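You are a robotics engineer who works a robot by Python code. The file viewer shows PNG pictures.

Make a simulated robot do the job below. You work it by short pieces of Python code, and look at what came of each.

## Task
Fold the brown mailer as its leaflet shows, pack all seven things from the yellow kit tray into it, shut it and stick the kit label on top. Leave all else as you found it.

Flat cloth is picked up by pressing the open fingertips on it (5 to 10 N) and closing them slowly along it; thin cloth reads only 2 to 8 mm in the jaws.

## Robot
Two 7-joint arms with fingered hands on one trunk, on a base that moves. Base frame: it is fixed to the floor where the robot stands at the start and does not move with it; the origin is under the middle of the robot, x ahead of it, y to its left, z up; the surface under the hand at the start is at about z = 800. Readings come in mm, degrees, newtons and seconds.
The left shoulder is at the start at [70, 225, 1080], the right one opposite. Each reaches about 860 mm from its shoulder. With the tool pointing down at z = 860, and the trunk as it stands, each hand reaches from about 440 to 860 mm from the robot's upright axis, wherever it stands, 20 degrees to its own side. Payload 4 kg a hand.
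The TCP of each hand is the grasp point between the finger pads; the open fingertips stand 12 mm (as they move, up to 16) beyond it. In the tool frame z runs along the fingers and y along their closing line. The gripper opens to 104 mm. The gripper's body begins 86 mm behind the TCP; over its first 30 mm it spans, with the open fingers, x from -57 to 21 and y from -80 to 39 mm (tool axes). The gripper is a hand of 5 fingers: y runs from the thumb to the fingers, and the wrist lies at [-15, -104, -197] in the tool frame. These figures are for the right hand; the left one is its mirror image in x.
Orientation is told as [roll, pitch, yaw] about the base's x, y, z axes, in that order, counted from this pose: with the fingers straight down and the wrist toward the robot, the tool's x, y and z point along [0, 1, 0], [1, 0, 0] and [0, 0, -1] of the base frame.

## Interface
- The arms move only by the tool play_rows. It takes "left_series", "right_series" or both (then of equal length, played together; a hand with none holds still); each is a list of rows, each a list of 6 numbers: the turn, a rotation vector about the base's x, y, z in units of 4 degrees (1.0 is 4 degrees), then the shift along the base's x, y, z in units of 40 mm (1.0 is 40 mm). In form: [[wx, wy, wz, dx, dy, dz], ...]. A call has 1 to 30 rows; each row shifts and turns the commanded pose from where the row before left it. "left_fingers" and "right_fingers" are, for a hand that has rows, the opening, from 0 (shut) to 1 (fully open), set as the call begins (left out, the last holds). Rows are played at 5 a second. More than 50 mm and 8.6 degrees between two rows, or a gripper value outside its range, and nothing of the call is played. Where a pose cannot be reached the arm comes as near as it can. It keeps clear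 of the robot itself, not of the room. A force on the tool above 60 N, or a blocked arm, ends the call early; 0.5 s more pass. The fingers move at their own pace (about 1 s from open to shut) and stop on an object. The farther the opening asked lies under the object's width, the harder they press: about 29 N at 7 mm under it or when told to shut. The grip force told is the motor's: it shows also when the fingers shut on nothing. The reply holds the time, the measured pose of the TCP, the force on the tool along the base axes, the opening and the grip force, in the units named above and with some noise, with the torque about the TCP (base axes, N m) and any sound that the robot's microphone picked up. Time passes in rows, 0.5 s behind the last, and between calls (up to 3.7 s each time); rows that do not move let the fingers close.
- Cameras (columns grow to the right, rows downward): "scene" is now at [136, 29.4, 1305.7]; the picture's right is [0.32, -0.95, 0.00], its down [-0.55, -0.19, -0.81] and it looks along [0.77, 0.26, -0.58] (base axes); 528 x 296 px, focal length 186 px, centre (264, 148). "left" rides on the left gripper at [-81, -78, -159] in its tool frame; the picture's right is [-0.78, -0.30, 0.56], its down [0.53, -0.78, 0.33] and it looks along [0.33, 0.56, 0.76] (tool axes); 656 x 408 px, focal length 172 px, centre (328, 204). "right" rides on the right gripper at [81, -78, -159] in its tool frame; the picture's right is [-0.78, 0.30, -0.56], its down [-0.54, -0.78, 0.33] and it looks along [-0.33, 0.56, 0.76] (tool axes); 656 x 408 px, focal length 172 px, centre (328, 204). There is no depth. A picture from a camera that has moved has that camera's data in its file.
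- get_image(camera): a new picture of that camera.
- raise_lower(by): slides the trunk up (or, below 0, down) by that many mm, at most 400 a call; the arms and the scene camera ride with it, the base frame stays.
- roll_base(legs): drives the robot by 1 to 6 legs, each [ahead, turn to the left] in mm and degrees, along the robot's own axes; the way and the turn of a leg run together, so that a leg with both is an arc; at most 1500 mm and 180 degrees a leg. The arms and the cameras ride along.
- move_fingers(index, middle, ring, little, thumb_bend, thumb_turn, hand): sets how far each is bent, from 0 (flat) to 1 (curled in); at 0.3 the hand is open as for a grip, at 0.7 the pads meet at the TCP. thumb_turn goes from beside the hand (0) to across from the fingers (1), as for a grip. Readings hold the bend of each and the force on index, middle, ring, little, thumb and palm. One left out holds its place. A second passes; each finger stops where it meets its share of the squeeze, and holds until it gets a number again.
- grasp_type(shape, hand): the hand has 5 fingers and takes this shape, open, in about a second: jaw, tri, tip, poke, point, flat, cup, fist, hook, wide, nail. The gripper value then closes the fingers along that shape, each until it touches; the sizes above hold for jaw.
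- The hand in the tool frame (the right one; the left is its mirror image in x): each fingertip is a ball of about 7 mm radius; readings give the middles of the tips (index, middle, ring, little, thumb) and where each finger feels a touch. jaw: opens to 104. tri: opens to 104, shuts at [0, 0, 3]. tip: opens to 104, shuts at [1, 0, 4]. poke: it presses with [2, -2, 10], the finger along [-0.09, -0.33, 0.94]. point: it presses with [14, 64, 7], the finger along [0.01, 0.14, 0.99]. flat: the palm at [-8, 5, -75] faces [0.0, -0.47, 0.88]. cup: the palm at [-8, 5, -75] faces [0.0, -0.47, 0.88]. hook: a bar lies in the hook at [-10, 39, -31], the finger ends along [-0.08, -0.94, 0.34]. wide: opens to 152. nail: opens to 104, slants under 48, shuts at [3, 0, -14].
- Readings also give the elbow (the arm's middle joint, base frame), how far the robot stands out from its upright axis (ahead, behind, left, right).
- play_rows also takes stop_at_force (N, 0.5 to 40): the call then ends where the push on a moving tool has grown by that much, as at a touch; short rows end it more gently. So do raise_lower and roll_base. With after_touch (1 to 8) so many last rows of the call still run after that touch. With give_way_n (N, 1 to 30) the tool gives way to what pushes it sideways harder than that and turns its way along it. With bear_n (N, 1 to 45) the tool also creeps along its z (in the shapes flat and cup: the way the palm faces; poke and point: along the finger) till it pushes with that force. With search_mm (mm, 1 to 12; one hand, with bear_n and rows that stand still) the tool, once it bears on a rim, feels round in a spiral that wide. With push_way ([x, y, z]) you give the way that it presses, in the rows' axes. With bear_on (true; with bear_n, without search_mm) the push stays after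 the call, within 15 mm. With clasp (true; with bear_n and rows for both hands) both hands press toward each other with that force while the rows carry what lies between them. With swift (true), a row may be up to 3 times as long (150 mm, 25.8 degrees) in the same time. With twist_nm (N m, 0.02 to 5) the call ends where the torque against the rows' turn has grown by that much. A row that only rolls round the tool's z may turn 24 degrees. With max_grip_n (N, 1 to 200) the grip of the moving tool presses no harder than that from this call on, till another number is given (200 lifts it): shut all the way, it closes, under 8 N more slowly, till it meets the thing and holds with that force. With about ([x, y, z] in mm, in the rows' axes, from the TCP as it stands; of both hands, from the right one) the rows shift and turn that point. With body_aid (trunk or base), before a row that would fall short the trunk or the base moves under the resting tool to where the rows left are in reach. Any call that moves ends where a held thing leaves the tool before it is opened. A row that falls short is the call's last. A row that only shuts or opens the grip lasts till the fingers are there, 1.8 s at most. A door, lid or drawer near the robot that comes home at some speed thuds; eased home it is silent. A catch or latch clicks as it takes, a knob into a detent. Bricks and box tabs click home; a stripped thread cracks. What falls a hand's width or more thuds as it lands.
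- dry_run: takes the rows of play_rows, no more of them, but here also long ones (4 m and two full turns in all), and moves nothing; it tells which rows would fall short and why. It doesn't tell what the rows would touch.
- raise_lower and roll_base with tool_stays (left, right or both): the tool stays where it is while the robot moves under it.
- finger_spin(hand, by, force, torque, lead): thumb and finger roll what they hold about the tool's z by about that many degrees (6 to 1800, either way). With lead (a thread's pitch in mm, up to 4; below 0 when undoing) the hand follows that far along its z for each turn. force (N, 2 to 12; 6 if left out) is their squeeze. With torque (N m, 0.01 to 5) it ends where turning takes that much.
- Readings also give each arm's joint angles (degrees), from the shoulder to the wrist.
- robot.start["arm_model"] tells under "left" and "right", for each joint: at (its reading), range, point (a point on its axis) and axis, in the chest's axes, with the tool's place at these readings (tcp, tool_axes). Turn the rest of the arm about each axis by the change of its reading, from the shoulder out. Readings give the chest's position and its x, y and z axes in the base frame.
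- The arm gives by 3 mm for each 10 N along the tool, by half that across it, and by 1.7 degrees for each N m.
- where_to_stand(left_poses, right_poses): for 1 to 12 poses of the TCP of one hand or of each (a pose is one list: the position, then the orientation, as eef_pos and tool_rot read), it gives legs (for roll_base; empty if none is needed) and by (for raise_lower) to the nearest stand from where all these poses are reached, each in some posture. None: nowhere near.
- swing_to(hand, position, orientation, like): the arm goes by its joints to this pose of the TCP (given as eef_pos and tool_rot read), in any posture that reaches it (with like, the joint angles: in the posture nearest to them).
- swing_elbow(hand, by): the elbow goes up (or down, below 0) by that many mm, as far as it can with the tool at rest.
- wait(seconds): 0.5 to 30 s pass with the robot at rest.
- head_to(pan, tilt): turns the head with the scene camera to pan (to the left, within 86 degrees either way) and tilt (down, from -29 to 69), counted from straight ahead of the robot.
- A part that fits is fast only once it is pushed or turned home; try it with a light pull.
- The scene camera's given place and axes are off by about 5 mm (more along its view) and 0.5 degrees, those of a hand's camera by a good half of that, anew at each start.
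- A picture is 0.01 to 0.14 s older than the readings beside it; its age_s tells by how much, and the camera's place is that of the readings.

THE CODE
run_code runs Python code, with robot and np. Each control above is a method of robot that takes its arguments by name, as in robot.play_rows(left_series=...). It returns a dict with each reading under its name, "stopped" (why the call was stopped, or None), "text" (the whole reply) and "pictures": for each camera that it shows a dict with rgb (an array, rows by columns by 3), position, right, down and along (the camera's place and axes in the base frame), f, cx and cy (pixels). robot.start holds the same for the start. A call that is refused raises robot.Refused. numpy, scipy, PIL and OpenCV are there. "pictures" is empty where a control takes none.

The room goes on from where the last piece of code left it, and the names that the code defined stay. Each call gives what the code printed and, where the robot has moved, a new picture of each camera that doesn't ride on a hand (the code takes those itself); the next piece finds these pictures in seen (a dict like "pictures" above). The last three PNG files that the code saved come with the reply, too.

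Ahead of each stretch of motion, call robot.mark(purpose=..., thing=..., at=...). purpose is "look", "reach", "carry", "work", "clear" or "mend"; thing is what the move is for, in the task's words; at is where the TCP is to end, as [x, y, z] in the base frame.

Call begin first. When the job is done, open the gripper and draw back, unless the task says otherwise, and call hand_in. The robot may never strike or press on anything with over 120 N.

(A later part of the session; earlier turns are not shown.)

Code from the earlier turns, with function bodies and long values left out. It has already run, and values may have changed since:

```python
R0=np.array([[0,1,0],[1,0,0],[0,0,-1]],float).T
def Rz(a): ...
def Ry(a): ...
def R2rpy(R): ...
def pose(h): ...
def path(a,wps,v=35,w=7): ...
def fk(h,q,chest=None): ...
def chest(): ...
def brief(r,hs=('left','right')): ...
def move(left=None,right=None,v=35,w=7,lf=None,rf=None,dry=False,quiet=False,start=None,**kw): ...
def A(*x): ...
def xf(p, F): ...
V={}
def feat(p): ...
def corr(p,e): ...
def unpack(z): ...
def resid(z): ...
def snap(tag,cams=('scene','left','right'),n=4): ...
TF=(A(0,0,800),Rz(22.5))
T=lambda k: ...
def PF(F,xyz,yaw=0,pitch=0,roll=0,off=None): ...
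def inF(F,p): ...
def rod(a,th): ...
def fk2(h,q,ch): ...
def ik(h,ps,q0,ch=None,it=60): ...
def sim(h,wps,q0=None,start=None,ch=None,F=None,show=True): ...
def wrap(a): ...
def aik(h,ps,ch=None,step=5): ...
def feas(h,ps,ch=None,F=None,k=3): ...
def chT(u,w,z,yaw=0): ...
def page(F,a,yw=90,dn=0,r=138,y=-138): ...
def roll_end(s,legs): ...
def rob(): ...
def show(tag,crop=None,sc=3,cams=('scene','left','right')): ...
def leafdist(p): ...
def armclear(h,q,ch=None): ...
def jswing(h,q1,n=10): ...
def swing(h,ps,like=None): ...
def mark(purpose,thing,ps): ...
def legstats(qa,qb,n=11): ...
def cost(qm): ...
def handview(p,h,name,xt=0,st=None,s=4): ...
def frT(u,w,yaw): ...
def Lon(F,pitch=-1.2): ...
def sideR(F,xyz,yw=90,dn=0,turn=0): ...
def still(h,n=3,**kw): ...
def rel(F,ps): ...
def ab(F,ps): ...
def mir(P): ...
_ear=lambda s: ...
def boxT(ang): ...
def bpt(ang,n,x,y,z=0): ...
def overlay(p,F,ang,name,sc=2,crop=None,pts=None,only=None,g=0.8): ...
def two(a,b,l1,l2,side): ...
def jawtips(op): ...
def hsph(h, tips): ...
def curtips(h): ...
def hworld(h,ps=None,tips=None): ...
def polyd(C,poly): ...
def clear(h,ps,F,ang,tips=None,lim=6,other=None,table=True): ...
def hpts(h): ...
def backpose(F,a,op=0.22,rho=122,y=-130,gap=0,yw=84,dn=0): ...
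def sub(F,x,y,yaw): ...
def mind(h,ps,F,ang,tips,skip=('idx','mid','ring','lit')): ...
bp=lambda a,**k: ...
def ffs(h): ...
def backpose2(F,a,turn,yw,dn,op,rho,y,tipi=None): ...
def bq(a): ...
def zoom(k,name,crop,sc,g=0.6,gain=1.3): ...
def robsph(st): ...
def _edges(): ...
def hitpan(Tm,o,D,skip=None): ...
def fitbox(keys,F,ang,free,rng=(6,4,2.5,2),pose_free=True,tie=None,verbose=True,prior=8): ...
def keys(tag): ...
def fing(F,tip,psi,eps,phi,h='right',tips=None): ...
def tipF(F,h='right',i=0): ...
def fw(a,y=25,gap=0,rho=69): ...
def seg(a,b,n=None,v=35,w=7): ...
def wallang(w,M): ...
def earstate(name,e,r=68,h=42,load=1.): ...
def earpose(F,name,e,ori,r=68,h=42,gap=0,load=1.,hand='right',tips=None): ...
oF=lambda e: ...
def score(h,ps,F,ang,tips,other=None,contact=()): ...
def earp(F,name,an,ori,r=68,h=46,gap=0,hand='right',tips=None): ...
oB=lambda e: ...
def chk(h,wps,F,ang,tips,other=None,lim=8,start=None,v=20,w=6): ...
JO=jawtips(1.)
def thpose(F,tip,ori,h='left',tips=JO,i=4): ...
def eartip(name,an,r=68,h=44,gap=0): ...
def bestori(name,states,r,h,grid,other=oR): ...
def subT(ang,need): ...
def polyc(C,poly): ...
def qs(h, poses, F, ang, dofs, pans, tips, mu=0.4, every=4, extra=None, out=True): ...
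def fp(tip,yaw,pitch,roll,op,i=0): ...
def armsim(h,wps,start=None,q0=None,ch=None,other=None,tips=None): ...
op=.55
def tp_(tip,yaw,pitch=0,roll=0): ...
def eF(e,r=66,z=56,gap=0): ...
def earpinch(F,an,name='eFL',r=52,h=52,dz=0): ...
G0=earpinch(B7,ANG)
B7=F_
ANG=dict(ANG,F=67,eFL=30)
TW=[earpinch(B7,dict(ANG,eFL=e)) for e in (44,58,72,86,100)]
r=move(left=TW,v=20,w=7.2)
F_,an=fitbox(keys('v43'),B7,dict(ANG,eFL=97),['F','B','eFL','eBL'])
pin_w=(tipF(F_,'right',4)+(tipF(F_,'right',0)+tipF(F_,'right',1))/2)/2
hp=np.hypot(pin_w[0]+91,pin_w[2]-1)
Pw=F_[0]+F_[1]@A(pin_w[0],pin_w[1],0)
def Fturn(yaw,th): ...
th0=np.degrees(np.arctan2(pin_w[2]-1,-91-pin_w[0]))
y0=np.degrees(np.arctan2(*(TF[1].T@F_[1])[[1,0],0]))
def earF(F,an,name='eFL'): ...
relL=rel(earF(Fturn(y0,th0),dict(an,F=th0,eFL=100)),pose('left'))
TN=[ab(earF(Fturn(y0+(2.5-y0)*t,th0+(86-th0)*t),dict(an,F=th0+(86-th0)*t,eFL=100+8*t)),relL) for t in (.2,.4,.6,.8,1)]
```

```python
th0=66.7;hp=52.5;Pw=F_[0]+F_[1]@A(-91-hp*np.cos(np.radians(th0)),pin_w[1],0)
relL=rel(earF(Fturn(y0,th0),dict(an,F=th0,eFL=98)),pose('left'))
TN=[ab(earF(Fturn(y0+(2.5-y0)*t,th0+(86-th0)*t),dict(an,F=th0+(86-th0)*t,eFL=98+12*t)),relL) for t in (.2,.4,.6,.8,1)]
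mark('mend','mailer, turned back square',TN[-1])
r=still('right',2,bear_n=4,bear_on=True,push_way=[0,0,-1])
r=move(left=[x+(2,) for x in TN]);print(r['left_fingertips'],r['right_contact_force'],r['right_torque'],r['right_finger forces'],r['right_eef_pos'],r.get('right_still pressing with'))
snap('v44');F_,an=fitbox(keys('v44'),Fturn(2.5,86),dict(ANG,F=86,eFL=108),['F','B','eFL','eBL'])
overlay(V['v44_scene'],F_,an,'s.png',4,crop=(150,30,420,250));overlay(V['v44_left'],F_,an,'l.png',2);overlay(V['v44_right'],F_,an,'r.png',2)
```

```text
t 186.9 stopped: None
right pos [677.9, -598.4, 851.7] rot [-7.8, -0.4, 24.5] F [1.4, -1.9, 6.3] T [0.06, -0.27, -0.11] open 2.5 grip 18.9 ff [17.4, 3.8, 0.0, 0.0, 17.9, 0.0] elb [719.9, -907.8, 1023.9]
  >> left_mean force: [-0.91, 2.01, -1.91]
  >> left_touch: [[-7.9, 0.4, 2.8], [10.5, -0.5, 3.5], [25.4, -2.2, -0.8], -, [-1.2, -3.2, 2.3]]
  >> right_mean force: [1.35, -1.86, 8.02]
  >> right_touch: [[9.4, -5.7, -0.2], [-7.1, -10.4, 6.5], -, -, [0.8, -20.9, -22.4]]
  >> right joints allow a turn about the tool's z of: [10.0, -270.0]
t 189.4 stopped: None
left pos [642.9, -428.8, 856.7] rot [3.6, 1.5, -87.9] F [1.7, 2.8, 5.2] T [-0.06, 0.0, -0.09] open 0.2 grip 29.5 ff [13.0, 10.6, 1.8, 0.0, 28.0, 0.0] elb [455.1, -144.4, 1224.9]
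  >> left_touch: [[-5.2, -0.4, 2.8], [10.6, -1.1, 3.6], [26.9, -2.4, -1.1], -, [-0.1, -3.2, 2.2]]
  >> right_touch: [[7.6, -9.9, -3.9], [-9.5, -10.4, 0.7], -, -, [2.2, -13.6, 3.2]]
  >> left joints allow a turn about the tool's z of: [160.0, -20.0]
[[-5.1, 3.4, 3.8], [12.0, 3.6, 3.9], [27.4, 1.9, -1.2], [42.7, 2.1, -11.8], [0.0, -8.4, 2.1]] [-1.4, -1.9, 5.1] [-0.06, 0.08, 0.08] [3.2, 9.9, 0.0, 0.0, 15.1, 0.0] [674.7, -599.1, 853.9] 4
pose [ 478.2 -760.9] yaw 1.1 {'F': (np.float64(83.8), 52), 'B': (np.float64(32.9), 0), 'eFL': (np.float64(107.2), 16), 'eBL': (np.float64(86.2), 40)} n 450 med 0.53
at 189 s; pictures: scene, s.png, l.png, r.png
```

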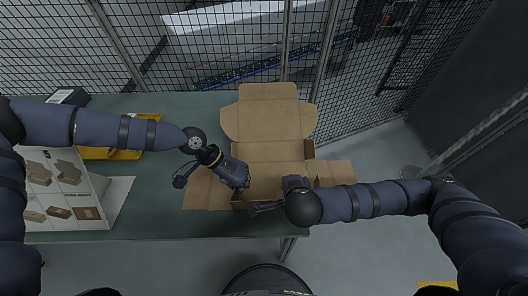

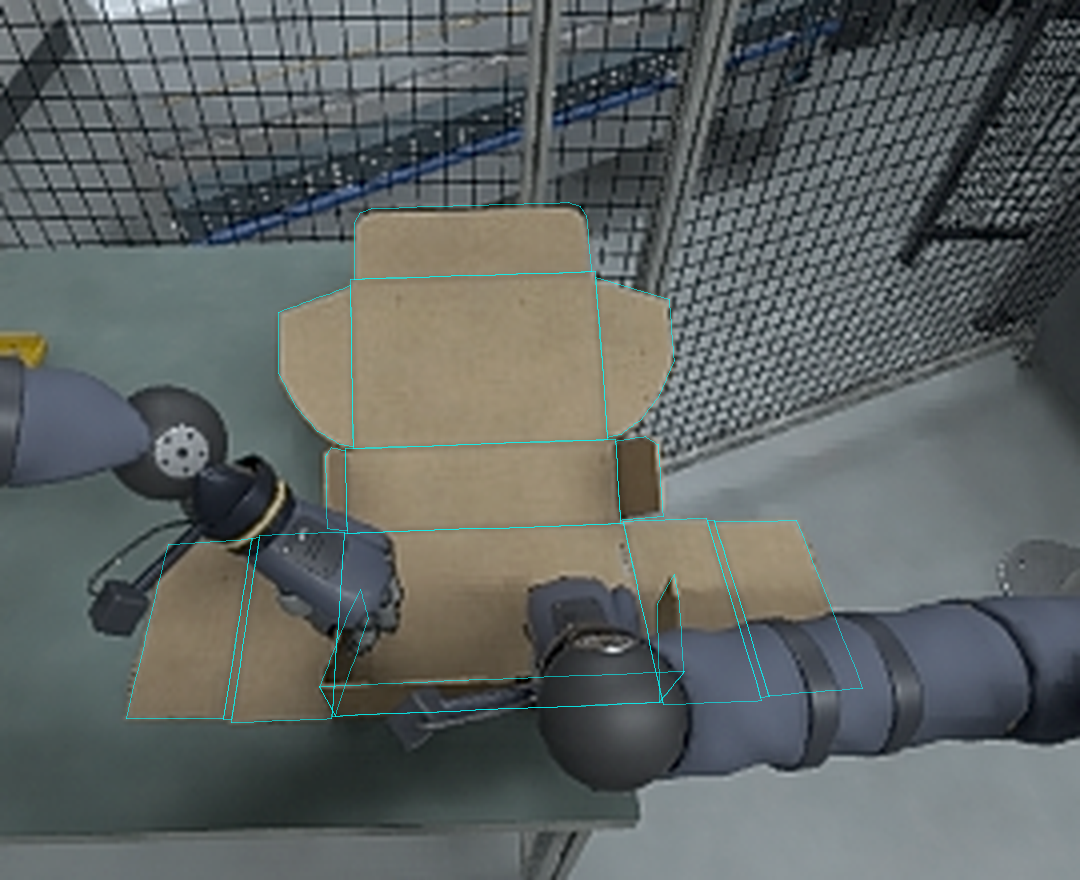

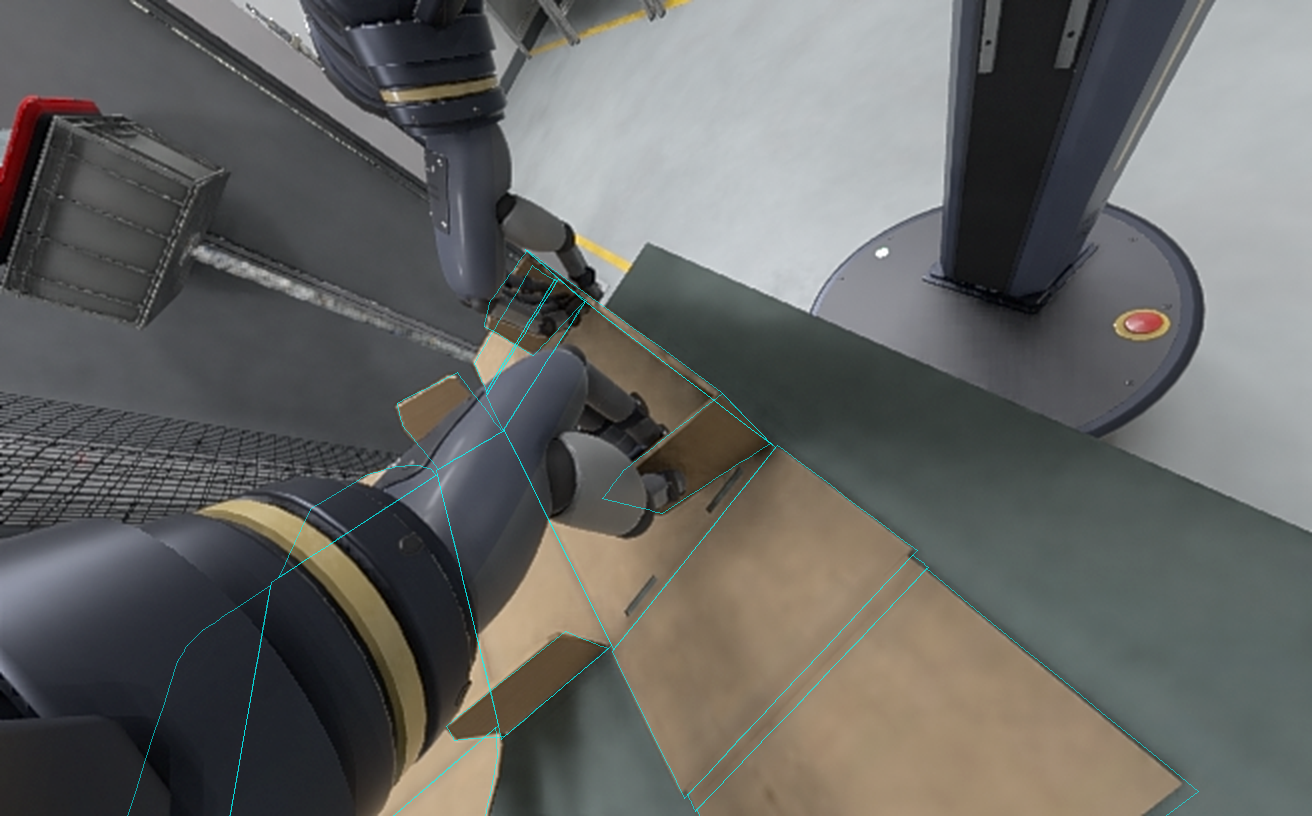

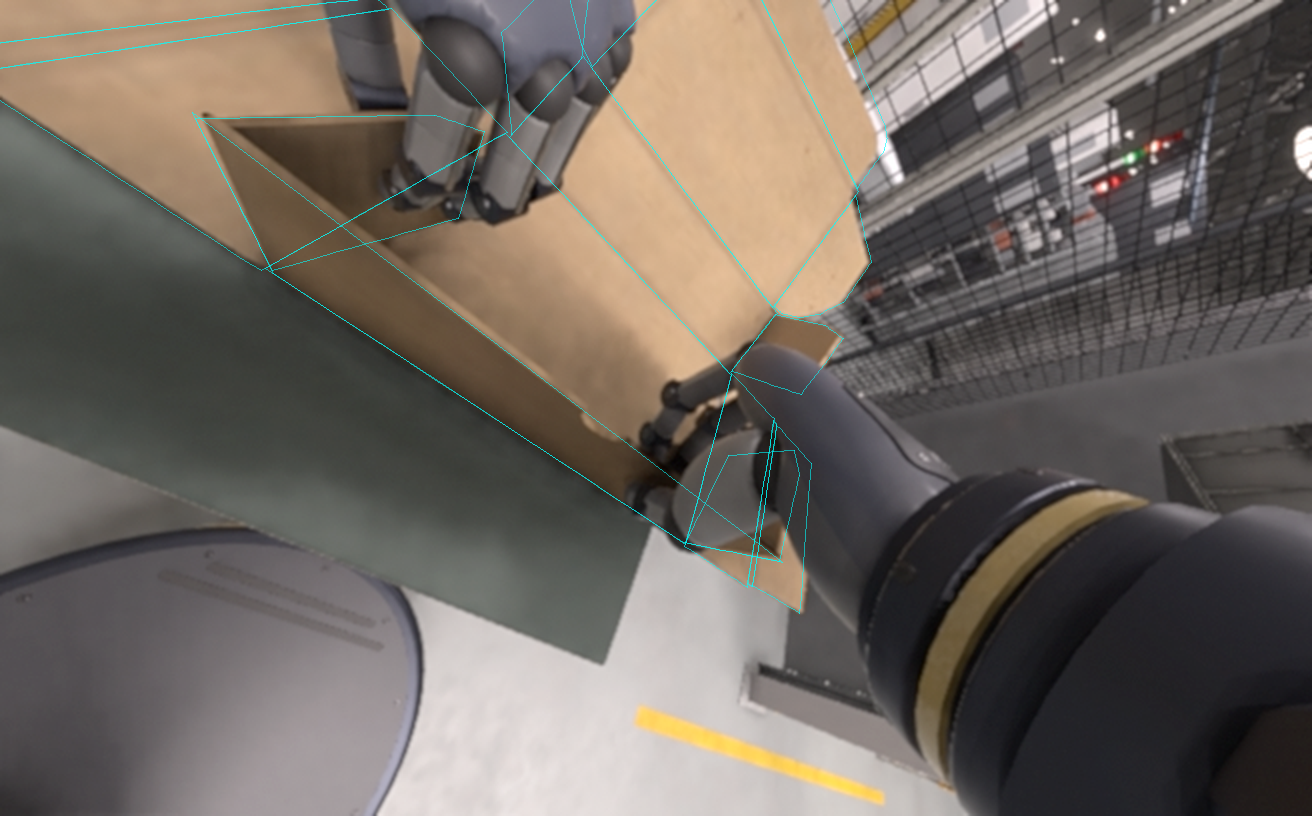

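```python
B8=F_;ANG=dict(an);oR=hworld('right')
def tq(tip,yaw,pitch=0,roll=0): return thpose(B8,tip,(yaw,pitch,roll),'left',jawtips(.55),4)
def eF(e,r=66,z=56,gap=0):
    p=eartip('eFL',dict(ANG,F=84.5,eFL=e),r,50,gap);p[2]=z;return p
WF=[tq(eF(e,r_),y,p_,ro) for e,r_,y,p_,ro in ((108,60,-97,-12,-2),(130,66,-86,-24,-6),(152,66,-78,-32,-11),(171,66,-74,-34,-15))]
lg=qs('left',path(WF[0],WF[1:],v=3,w=1.5),B8,dict(ANG,eFL=105),{'eFL':(0.05,0,48,None)},['F','eFL','eBL','B'],jawtips(op),every=8)
print(clear('left',WF[-1],B8,dict(ANG,eFL=169),jawtips(op),lim=15,other=oR))
def strad(F,th,tau,xo=27,yb=139,gap=0,pitch=1.5,yt=15):
    c=A(91+77*np.cos(np.radians(th))-63*np.sin(np.radians(th)),yb,1+77*np.sin(np.radians(th))+63*np.cos(np.radians(th)))
    R=F[1]@Ry(tau)@Rz(-90)@Ry(pitch)@R0;pt=A(18+xo,yt,-75+.534*(yt-5)+gap)
    return (F[0]+F[1]@c-R@pt,R)
SP=[strad(B8,33,26,14,gap=14),strad(B8,33,26,14),strad(B8,45,22,16),strad(B8,58,16,19),strad(B8,70,9,23),strad(B8,79,4,27),strad(B8,85,0,33)]
for th,ps in zip((33,33,45,58,70,79,85),SP): print(th,np.round(inF(B8,ps[0])),clear('left',ps,B8,dict(ANG,B=th,eFL=86),JO,lim=10,other=oR))
BK=[tq(eF(135,70,75),-80,-28,-8),tq(eF(100,72,108),-85,-15,0),PF(B8,(20,158,100),-90,-3,-12)]
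chk('left',BK+SP[:1],B8,dict(ANG,eFL=86),JO,oR,lim=8,start=WF[-1])
armsim('left',WF+BK+SP,other=oR,tips=jawtips(.7))
d=move(left=WF+BK+SP,v=45,w=8.4,dry=True)
```

```text
0 [109.] th/eFL 0.9N (-140,196) n-1.0
8 [126.] th/eFL 0.8N (-140,200) n-1.0
16 [146.] th/eFL 0.8N (-141,201) n-1.0
24 [167.] th/eFL 0.8N (-144,201) n-1.0
25 [170.] th/eFL 0.8N (-144,201) n-1.0
th/eFL:-1 thP/eFL:8 th/F:12 thP/F:13
33 [ 68. 155.  60.] palm/eBL:9
33 [ 62. 156.  48.] palm/eBL:-4 ringP/eBL:4 litP/eBL:5 midP/eBL:7
45 [ 43. 156.  49.] palm/eBL:-2 litP/eBL:3 ringP/eBL:4 midP/eBL:8
58 [ 24. 156.  43.] palm/eBL:-2 litP/eBL:2 ringP/eBL:4 midP/eBL:9
70 [  7. 156.  33.] palm/eBL:-2 litP/eBL:2 ringP/eBL:5
79 [ -6. 156.  23.] palm/eBL:-2 litP/eBL:2 ringP/eBL:6 mid/base:7 mid/table:9 idx/base:10
85 [-16. 156.  14.] mid/base:-1 palm/eBL:-0 palm/eFL:0 idx/base:0 mid/table:1 idx/table:2 litP/eBL:2 ring/base:3 th/oL:4 idxP/eFL:4 th/sL:5 ring/table:5 th/table:6 ringP/eBL:7 th/iL:9
   seg 0 [-57.  49.  84.] idx/other idxP:11
   seg 0 [-46.  55.  89.] idx/other idxP:18
   seg 1 [-30.  73. 103.] th/eFL:3
   seg 1 [-25.  85. 112.] th/eFL:-2
left err 0/0 q [  87.   45. -118.  108.  131.  -28.  -69.] elb [ 349. -288.  385.] wr [ 472. -532.  237.] leaf 112 oth 59
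left err 0/0 q [  74.   49. -107.  108.  141.  -23.  -77.] elb [ 323. -270.  339.] wr [ 459. -517.  209.] leaf 100 oth 44
left err 0/0 q [ 61.  52. -97. 110. 149. -20. -84.] elb [ 296. -261.  301.] wr [ 435. -513.  184.] leaf 99 oth 29
left err 0/0 q [ 57.  52. -94. 112. 151. -18. -86.] elb [ 285. -258.  288.] wr [ 416. -517.  175.] leaf 104 oth 21
left err 0/0 q [  72.   52. -104.  111.  145.  -19.  -77.] elb [ 312. -261.  337.] wr [ 449. -513.  216.] leaf 103 oth 27
left err 0/0 q [  99.   49. -126.  116.  133.  -17.  -60.] elb [ 331. -269.  433.] wr [ 454. -512.  284.] leaf 108 oth 45
left err 0/0 q [  96.   44. -122.   94.  141.  -46.  -65.] elb [ 353. -292.  426.] wr [ 548. -487.  284.] leaf 117 oth 88
left err 0/0 q [  86.   28. -120.   62.  150.  -68.  -69.] elb [ 402. -371.  380.] wr [ 642. -503.  233.] leaf 114 oth 146
left err 0/0 q [  85.   28. -120.   63.  150.  -66.  -70.] elb [ 401. -370.  374.] wr [ 636. -503.  221.] leaf 119 oth 168
left err 0/0 q [  88.   33. -121.   74.  147.  -58.  -68.] elb [ 390. -346.  388.] wr [ 605. -503.  228.] leaf 113 oth 155
left err 0/0 q [  91.   37. -124.   85.  142.  -48.  -66.] elb [ 378. -324.  400.] wr [ 566. -504.  231.] leaf 110 oth 143
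left err 0/0 q [  93.   40. -128.   95.  135.  -36.  -64.] elb [ 367. -309.  409.] wr [ 526. -505.  228.] leaf 110 oth 137
left err 0/0 q [  94.   41. -132.  101.  129.  -27.  -62.] elb [ 363. -303.  416.] wr [ 496. -505.  221.] leaf 114 oth 134
left err 0/0 q [  96.   41. -136.  106.  124.  -19.  -59.] elb [ 363. -304.  423.] wr [ 472. -506.  214.] leaf 119 oth 132
23 every row is in reach
left fingertips at the last pose, as now bent (base frame): [[651.0, -390.0, 808.0], [666.0, -382.0, 807.0], [679.0, -375.0, 811.0], [694.0, -369.0, 822.0], [650.0, -377.0, 809.0]]
at 189 s; pictures: scene
```

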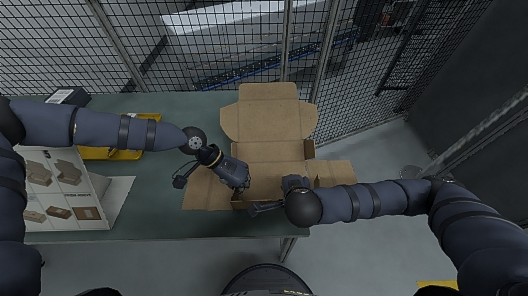

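```python
mark('work','front left ear of the mailer',WF[-1])
r=still('right',2,bear_n=14,bear_on=True,push_way=[0,0,-1])
r=move(left=[pose('left')+(1,),WF[0]+(3,)]+WF[1:],lf=0.55,v=15,w=6)
print(r['right_contact_force'],r['right_torque'],r['right_finger forces'],r.get('right_still pressing with'),r['left_joint angles'])
snap('v45');F_,an=fitbox(keys('v45'),B8,dict(ANG,eFL=168),['F','B','eFL','eBL'])
overlay(V['v45_scene'],F_,an,'s.png',4,crop=(150,30,420,250));overlay(V['v45_left'],F_,an,'l.png',2);overlay(V['v45_right'],F_,an,'r.png',2)
```

```text
t 190.0 stopped: None
right pos [674.8, -600.0, 852.7] rot [-7.8, 0.2, 25.0] F [-1.6, -3.2, 12.4] T [-0.1, 0.14, 0.11] open 1.8 grip 16.2 ff [5.1, 9.8, 0.1, 0.0, 17.1, 0.0] elb [722.4, -904.6, 1021.2]
  >> left_mean force: [2.07, 3.26, 4.66]
  >> left_touch: [[-4.9, 0.8, 3.4], [13.8, -0.5, 4.3], [26.2, -1.5, -1.3], -, [0.7, -3.0, 1.5]]
  >> right_mean force: [-1.7, -2.76, 9.56]
  >> right_touch: [[8.3, -10.0, -3.3], [-10.1, -9.7, 1.5], -, -, [0.4, -13.0, 1.7]]
  >> right joints allow a turn about the tool's z of: [10.0, -270.0]
t 194.9 stopped: None
left pos [651.4, -506.8, 876.4] rot [-15.0, -34.1, -50.2] F [0.7, -0.6, -0.2] T [0.0, -0.02, -0.01] open 58.0 grip 0.0 ff [0.0, 0.0, 0.0, 0.0, 0.6, 0.1] elb [351.0, -134.5, 1071.2]
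  >> left_touch: [-, -, -, -, [-6.9, -39.1, 5.2]]
  >> right_touch: [[9.4, -10.5, -3.1], [-10.0, -11.2, 1.5], -, -, [1.4, -13.0, 0.3]]
  >> left joints allow a turn about the tool's z of: [170.0, -60.0]
[-2.2, -3.6, 14.1] [-0.11, 0.17, 0.13] [4.6, 9.7, 0.0, 0.1, 17.2, 0.0] 14 [50.9, 52.6, -87.4, 111.9, 141.2, -19.8, -77.8]
pose [ 478.6 -760.7] yaw 1.2 {'F': (np.float64(84.0), 28), 'B': (np.float64(32.9), 0), 'eFL': (np.float64(172.1), 18), 'eBL': (np.float64(83.6), 24)} n 346 med 0.55
at 195 s; pictures: scene, s.png, l.png, r.png
```

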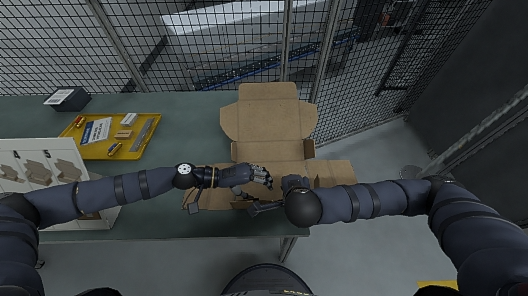

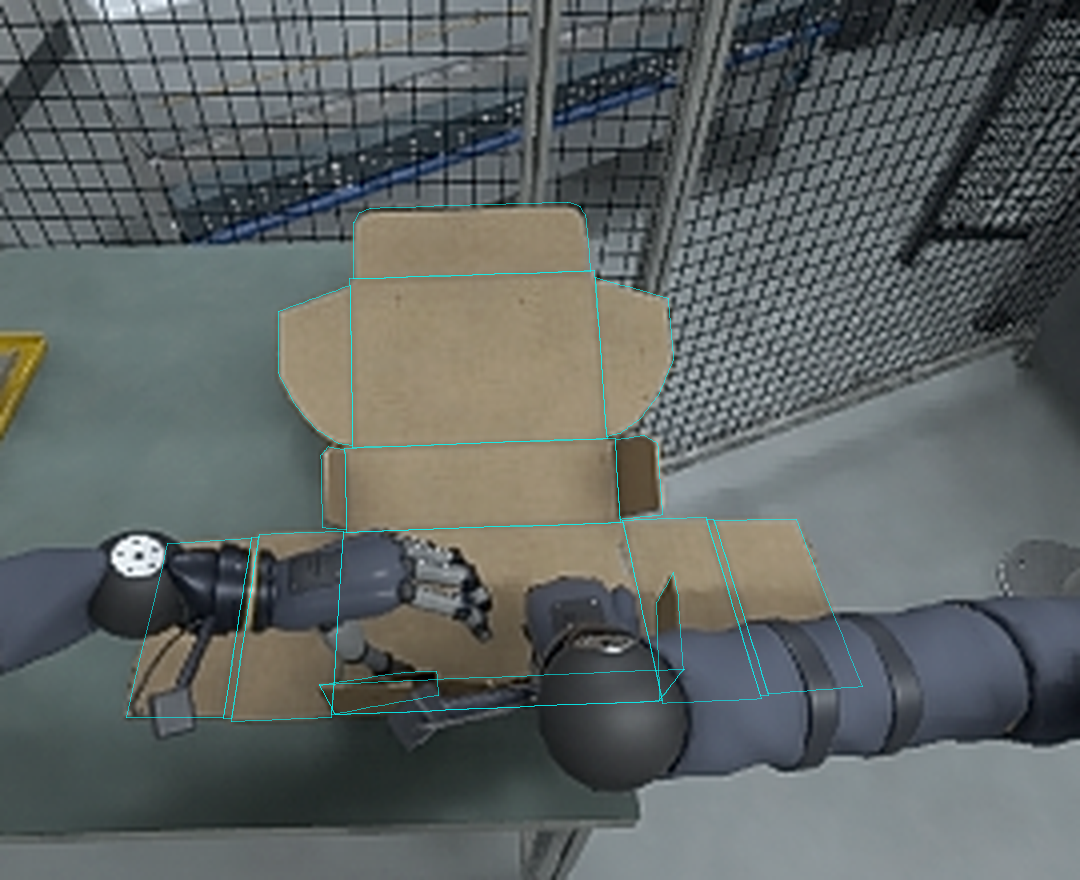

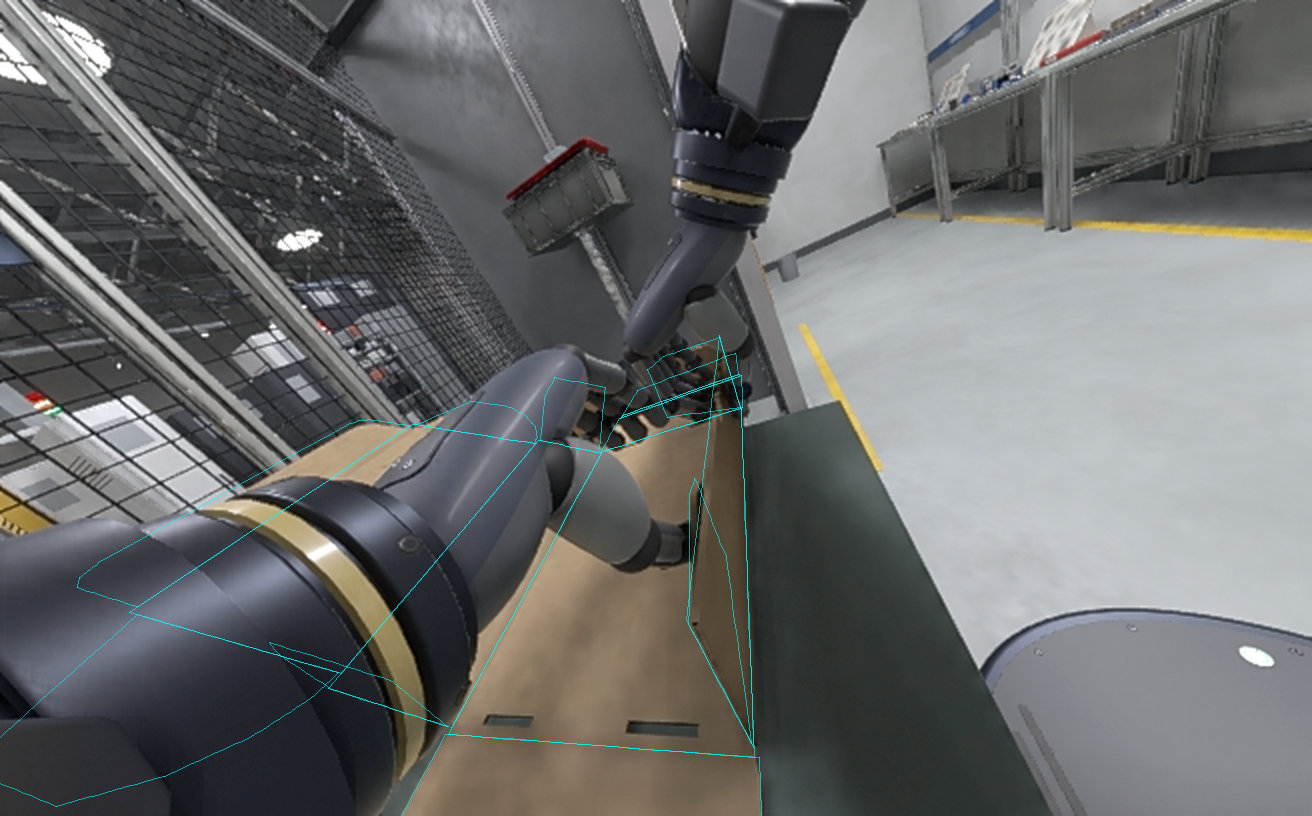

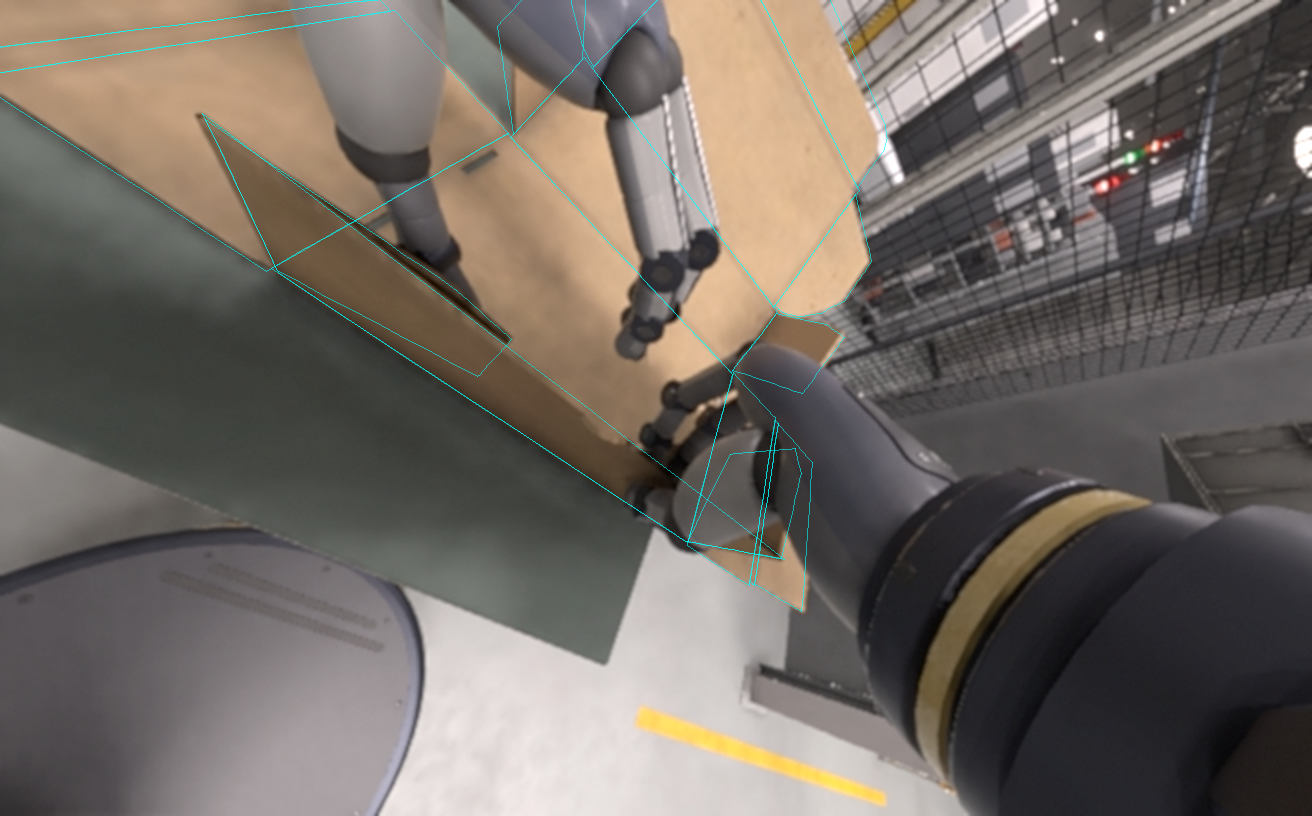

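```python
B8=F_;ANG=dict(an,eFL=87,eBL=86)
SP=[strad(B8,33,26,14,gap=16,yt=13),strad(B8,33,26,14,yt=13),strad(B8,45,22,16,yt=13),strad(B8,58,16,19,yt=13),strad(B8,70,9,23,yt=13),strad(B8,79,4,27,yt=13),strad(B8,84,0,32,yt=13)]
BK=[tq(eF(135,70,78),-80,-28,-8),tq(eF(105,70,112),-85,-15,0),PF(B8,(22,150,104),-90,-3,-12)]
chk('left',BK[1:]+SP[:1],B8,ANG,JO,oR,lim=8,start=BK[0])
mark('reach','back left ear, to hold front and back wall up',SP[1])
r=move(left=BK+SP[:1],lf=1.0,v=25,w=6)
print(r['right_contact_force'],r['left_joint angles'],r['left_fingertips'])
snap('v46');F_,an=fitbox(keys('v46'),B8,ANG,['F','B','eFL','eBL'])
overlay(V['v46_scene'],F_,an,'s.png',4,crop=(150,30,420,250));overlay(V['v46_left'],F_,an,'l.png',2);overlay(V['v46_right'],F_,an,'r.png',2)
```

```text
seg 0 [-31.  71. 107.] th/eFL:5
   seg 0 [-27.  81. 115.] th/eFL:2
t 198.7 stopped: None
left pos [734.4, -352.7, 859.4] rot [-26.3, 1.5, -66.8] F [-0.1, -0.3, 0.4] T [0.05, -0.02, -0.03] open 96.0 grip 0.0 ff [0.1, 0.0, 0.0, 0.0, 0.0, 0.0] elb [504.3, -187.3, 1153.1]
  >> right_touch: [[9.5, -10.2, -2.9], [-10.3, -10.9, 1.5], -, -, [0.4, -13.2, 1.5]]
  >> left joints allow a turn about the tool's z of: [40.0, -210.0]
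[-2.9, -1.5, 13.9] [80.6, 29.2, -107.8, 61.3, 139.5, -71.1, -64.0] [[-5.6, 55.4, 4.4], [11.2, 59.3, 3.6], [27.7, 59.8, 0.8], [43.5, 57.0, -18.9], [-0.4, -60.1, 1.2]]
pose [ 477.9 -759.5] yaw 1.2 {'F': (np.float64(84.2), 44), 'B': (np.float64(32.8), 0), 'eFL': (np.float64(88.1), 58), 'eBL': (np.float64(86.5), 42)} n 589 med 0.66
at 199 s; pictures: scene, s.png, l.png, r.png
```

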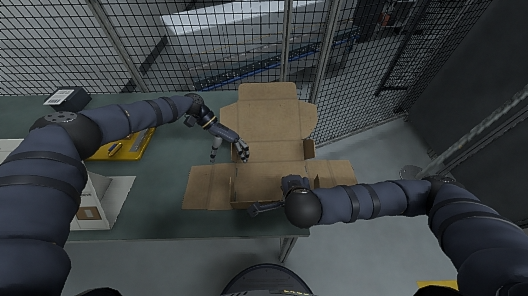

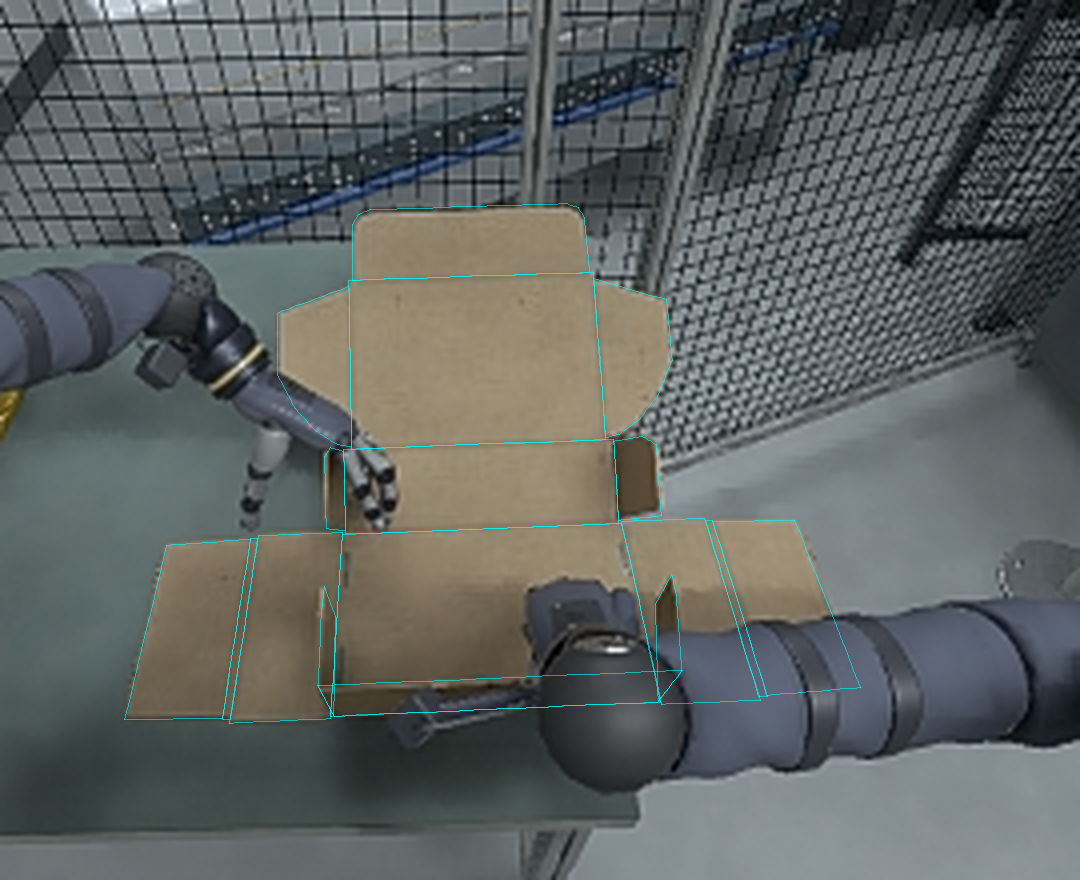

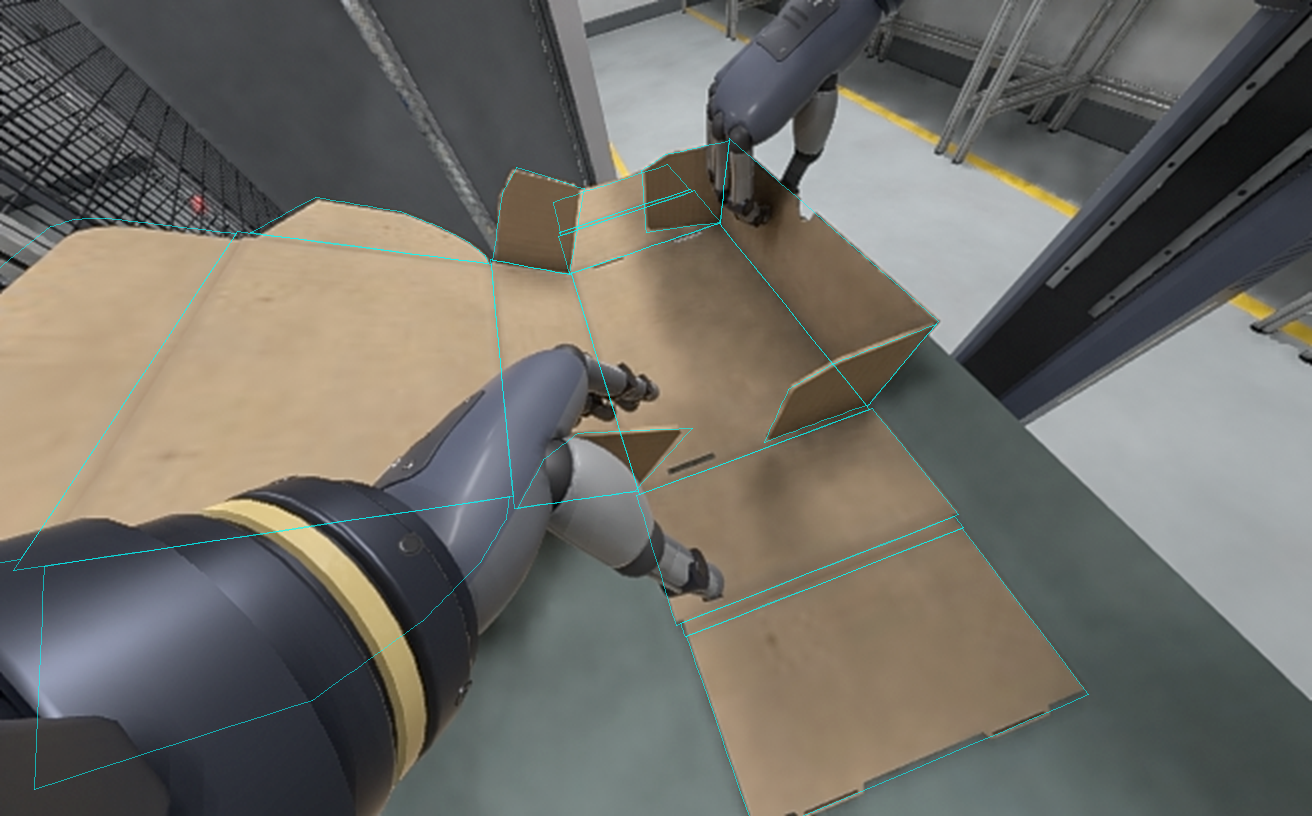

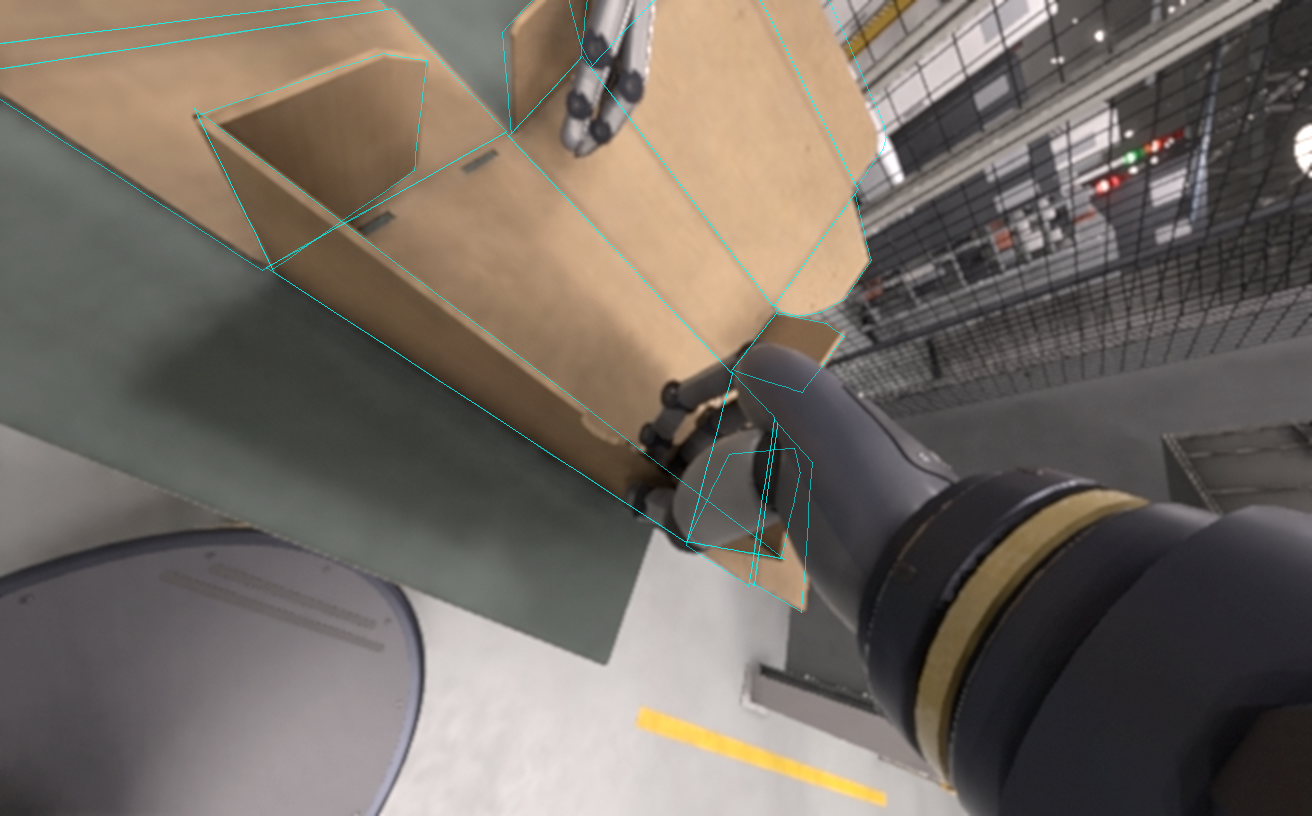

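```python
ANG=dict(an)
mark('work','back wall of the mailer',SP[-1])
r=move(left=SP[1:5],v=10,w=4,stop_at_force=None) if False else move(left=SP[1:5],v=10,w=4)
print(r['right_contact_force'],r['left_joint angles'])
snap('v47');F_,an=fitbox(keys('v47'),B8,dict(ANG,B=70),['F','B','eFL','eBL','lid'],rng=(10,6,4,2.5,2))
overlay(V['v47_scene'],F_,an,'s.png',4,crop=(150,30,420,250));overlay(V['v47_left'],F_,an,'l.png',2);overlay(V['v47_right'],F_,an,'r.png',2)
```

```text
t 201.7 stopped: None
left pos [676.7, -375.2, 832.1] rot [-9.0, 1.6, -66.6] F [-0.9, -0.4, 0.8] T [-0.02, 0.03, 0.0] open 96.0 grip 0.0 ff [0.0, 0.0, 0.0, 0.1, 0.1, 0.0] elb [438.5, -136.8, 1173.1]
  >> right_touch: [[8.8, -9.4, -3.0], [-10.2, -10.9, 0.9], -, -, [0.7, -12.9, 1.1]]
  >> left joints allow a turn about the tool's z of: [140.0, -20.0]
[-3.4, -2.3, 14.7] [83.9, 43.7, -114.3, 94.9, 122.1, -42.5, -56.5]
pose [ 478.  -759.2] yaw 1.3 {'F': (np.float64(81.8), 54), 'B': (np.float64(40.0), 0), 'eFL': (np.float64(89.3), 61), 'eBL': (np.float64(4.0), 3), 'lid': (np.float64(-2.7), 0)} n 523 med 0.55
at 202 s; pictures: scene, s.png, l.png, r.png
```

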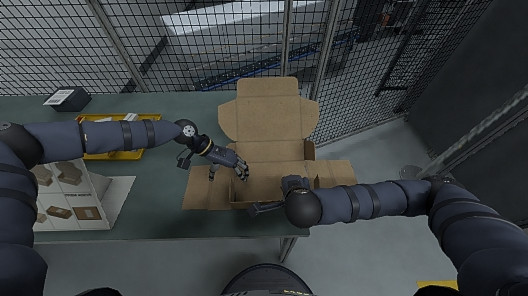

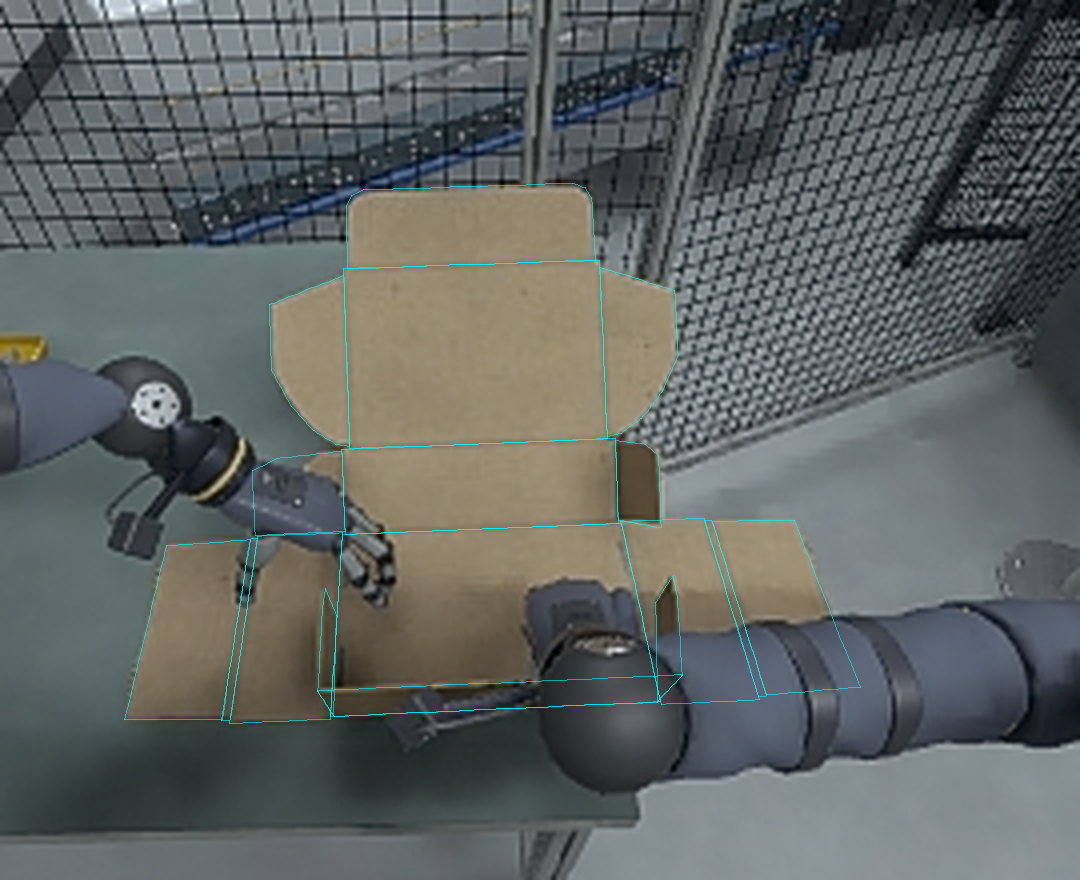

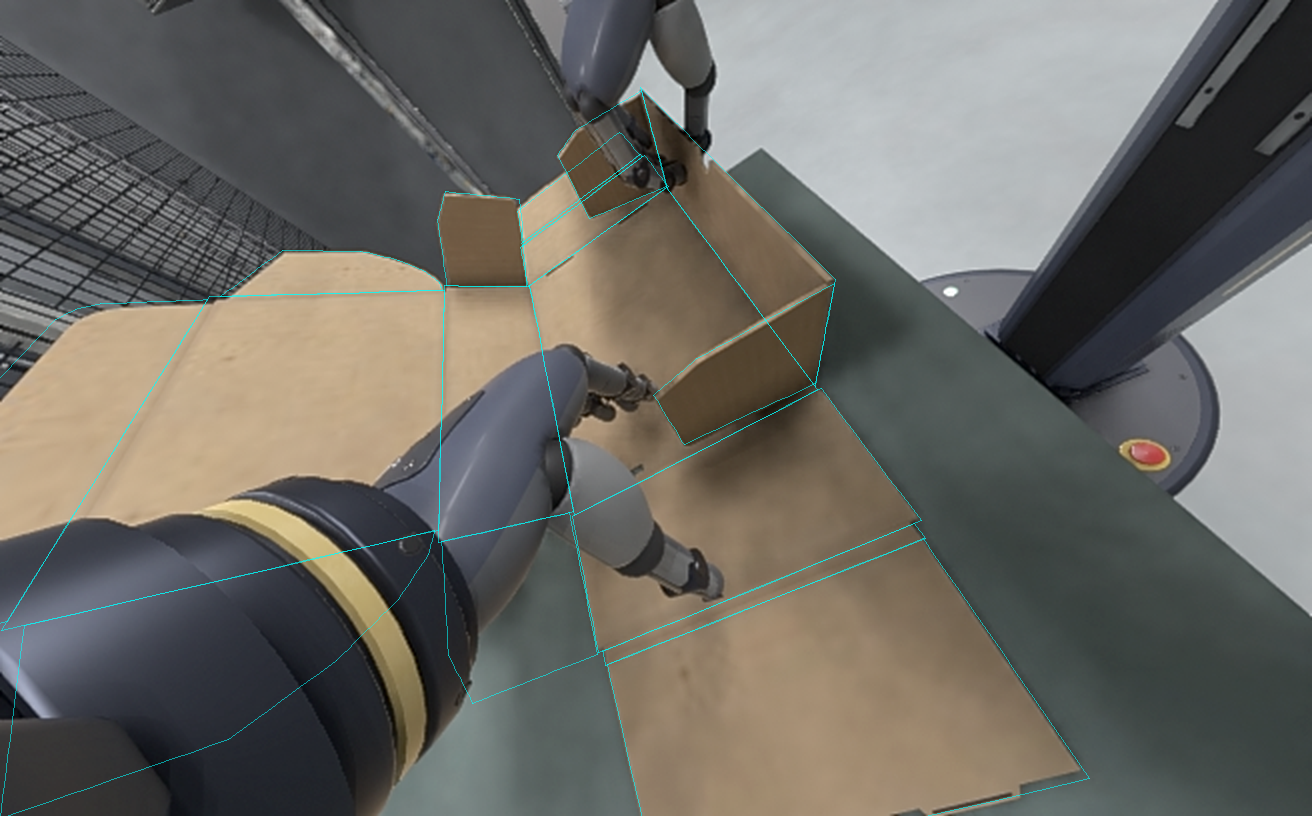

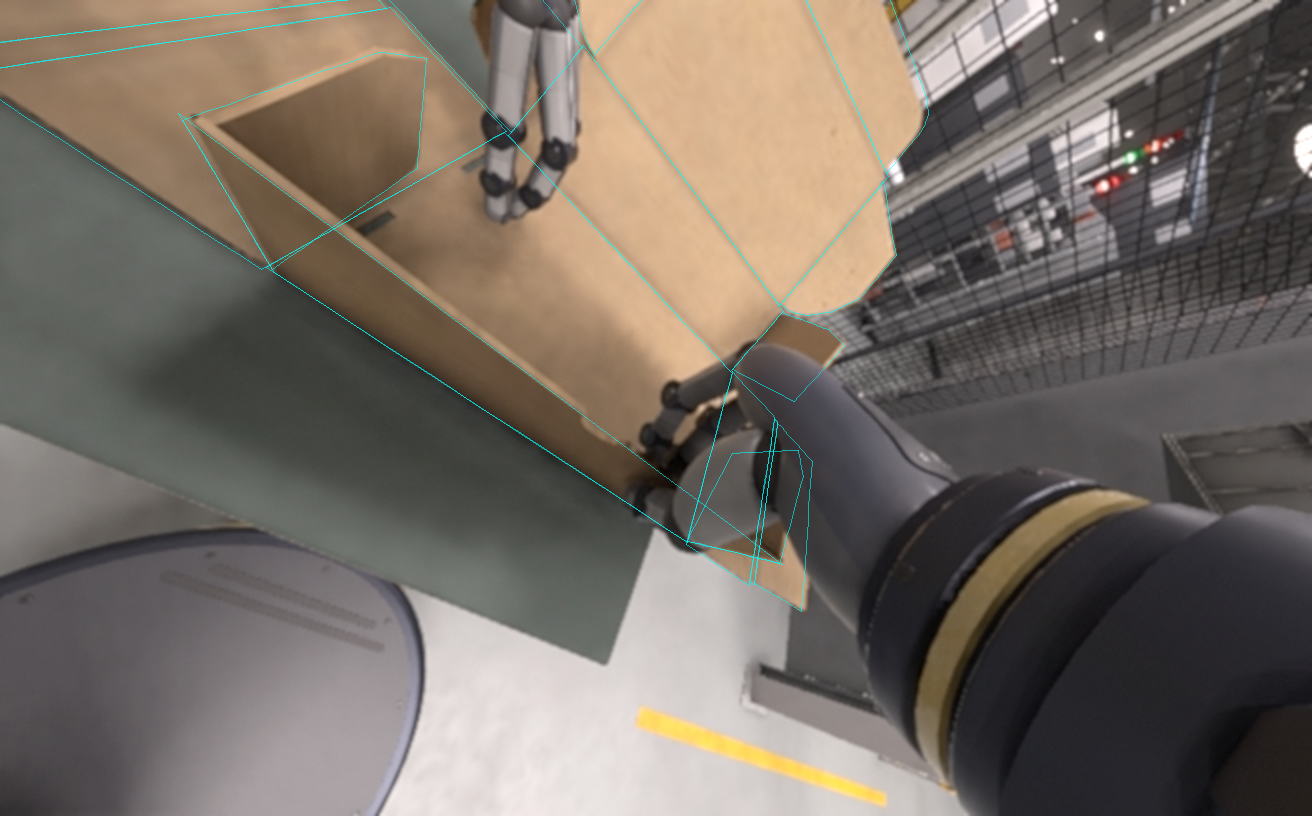

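```python
an2=dict(an,eBL=86,F=84)
overlay(V['v47_scene'],F_,None,'s.png',10,crop=(185,120,275,195))
overlay(V['v47_scene'],F_,an2,'s2.png',10,crop=(185,120,275,195),pts=hpts('left'))
overlay(V['v47_right'],F_,an2,'r.png',6,crop=(190,0,350,130),only=['eBL','B'])
print(clear('left',pose('left'),F_,an2,lim=15))
```

```text
palm/eBL:-1 litP/eBL:6 ringP/eBL:13
at 202 s; pictures: s.png, s2.png, r.png
```

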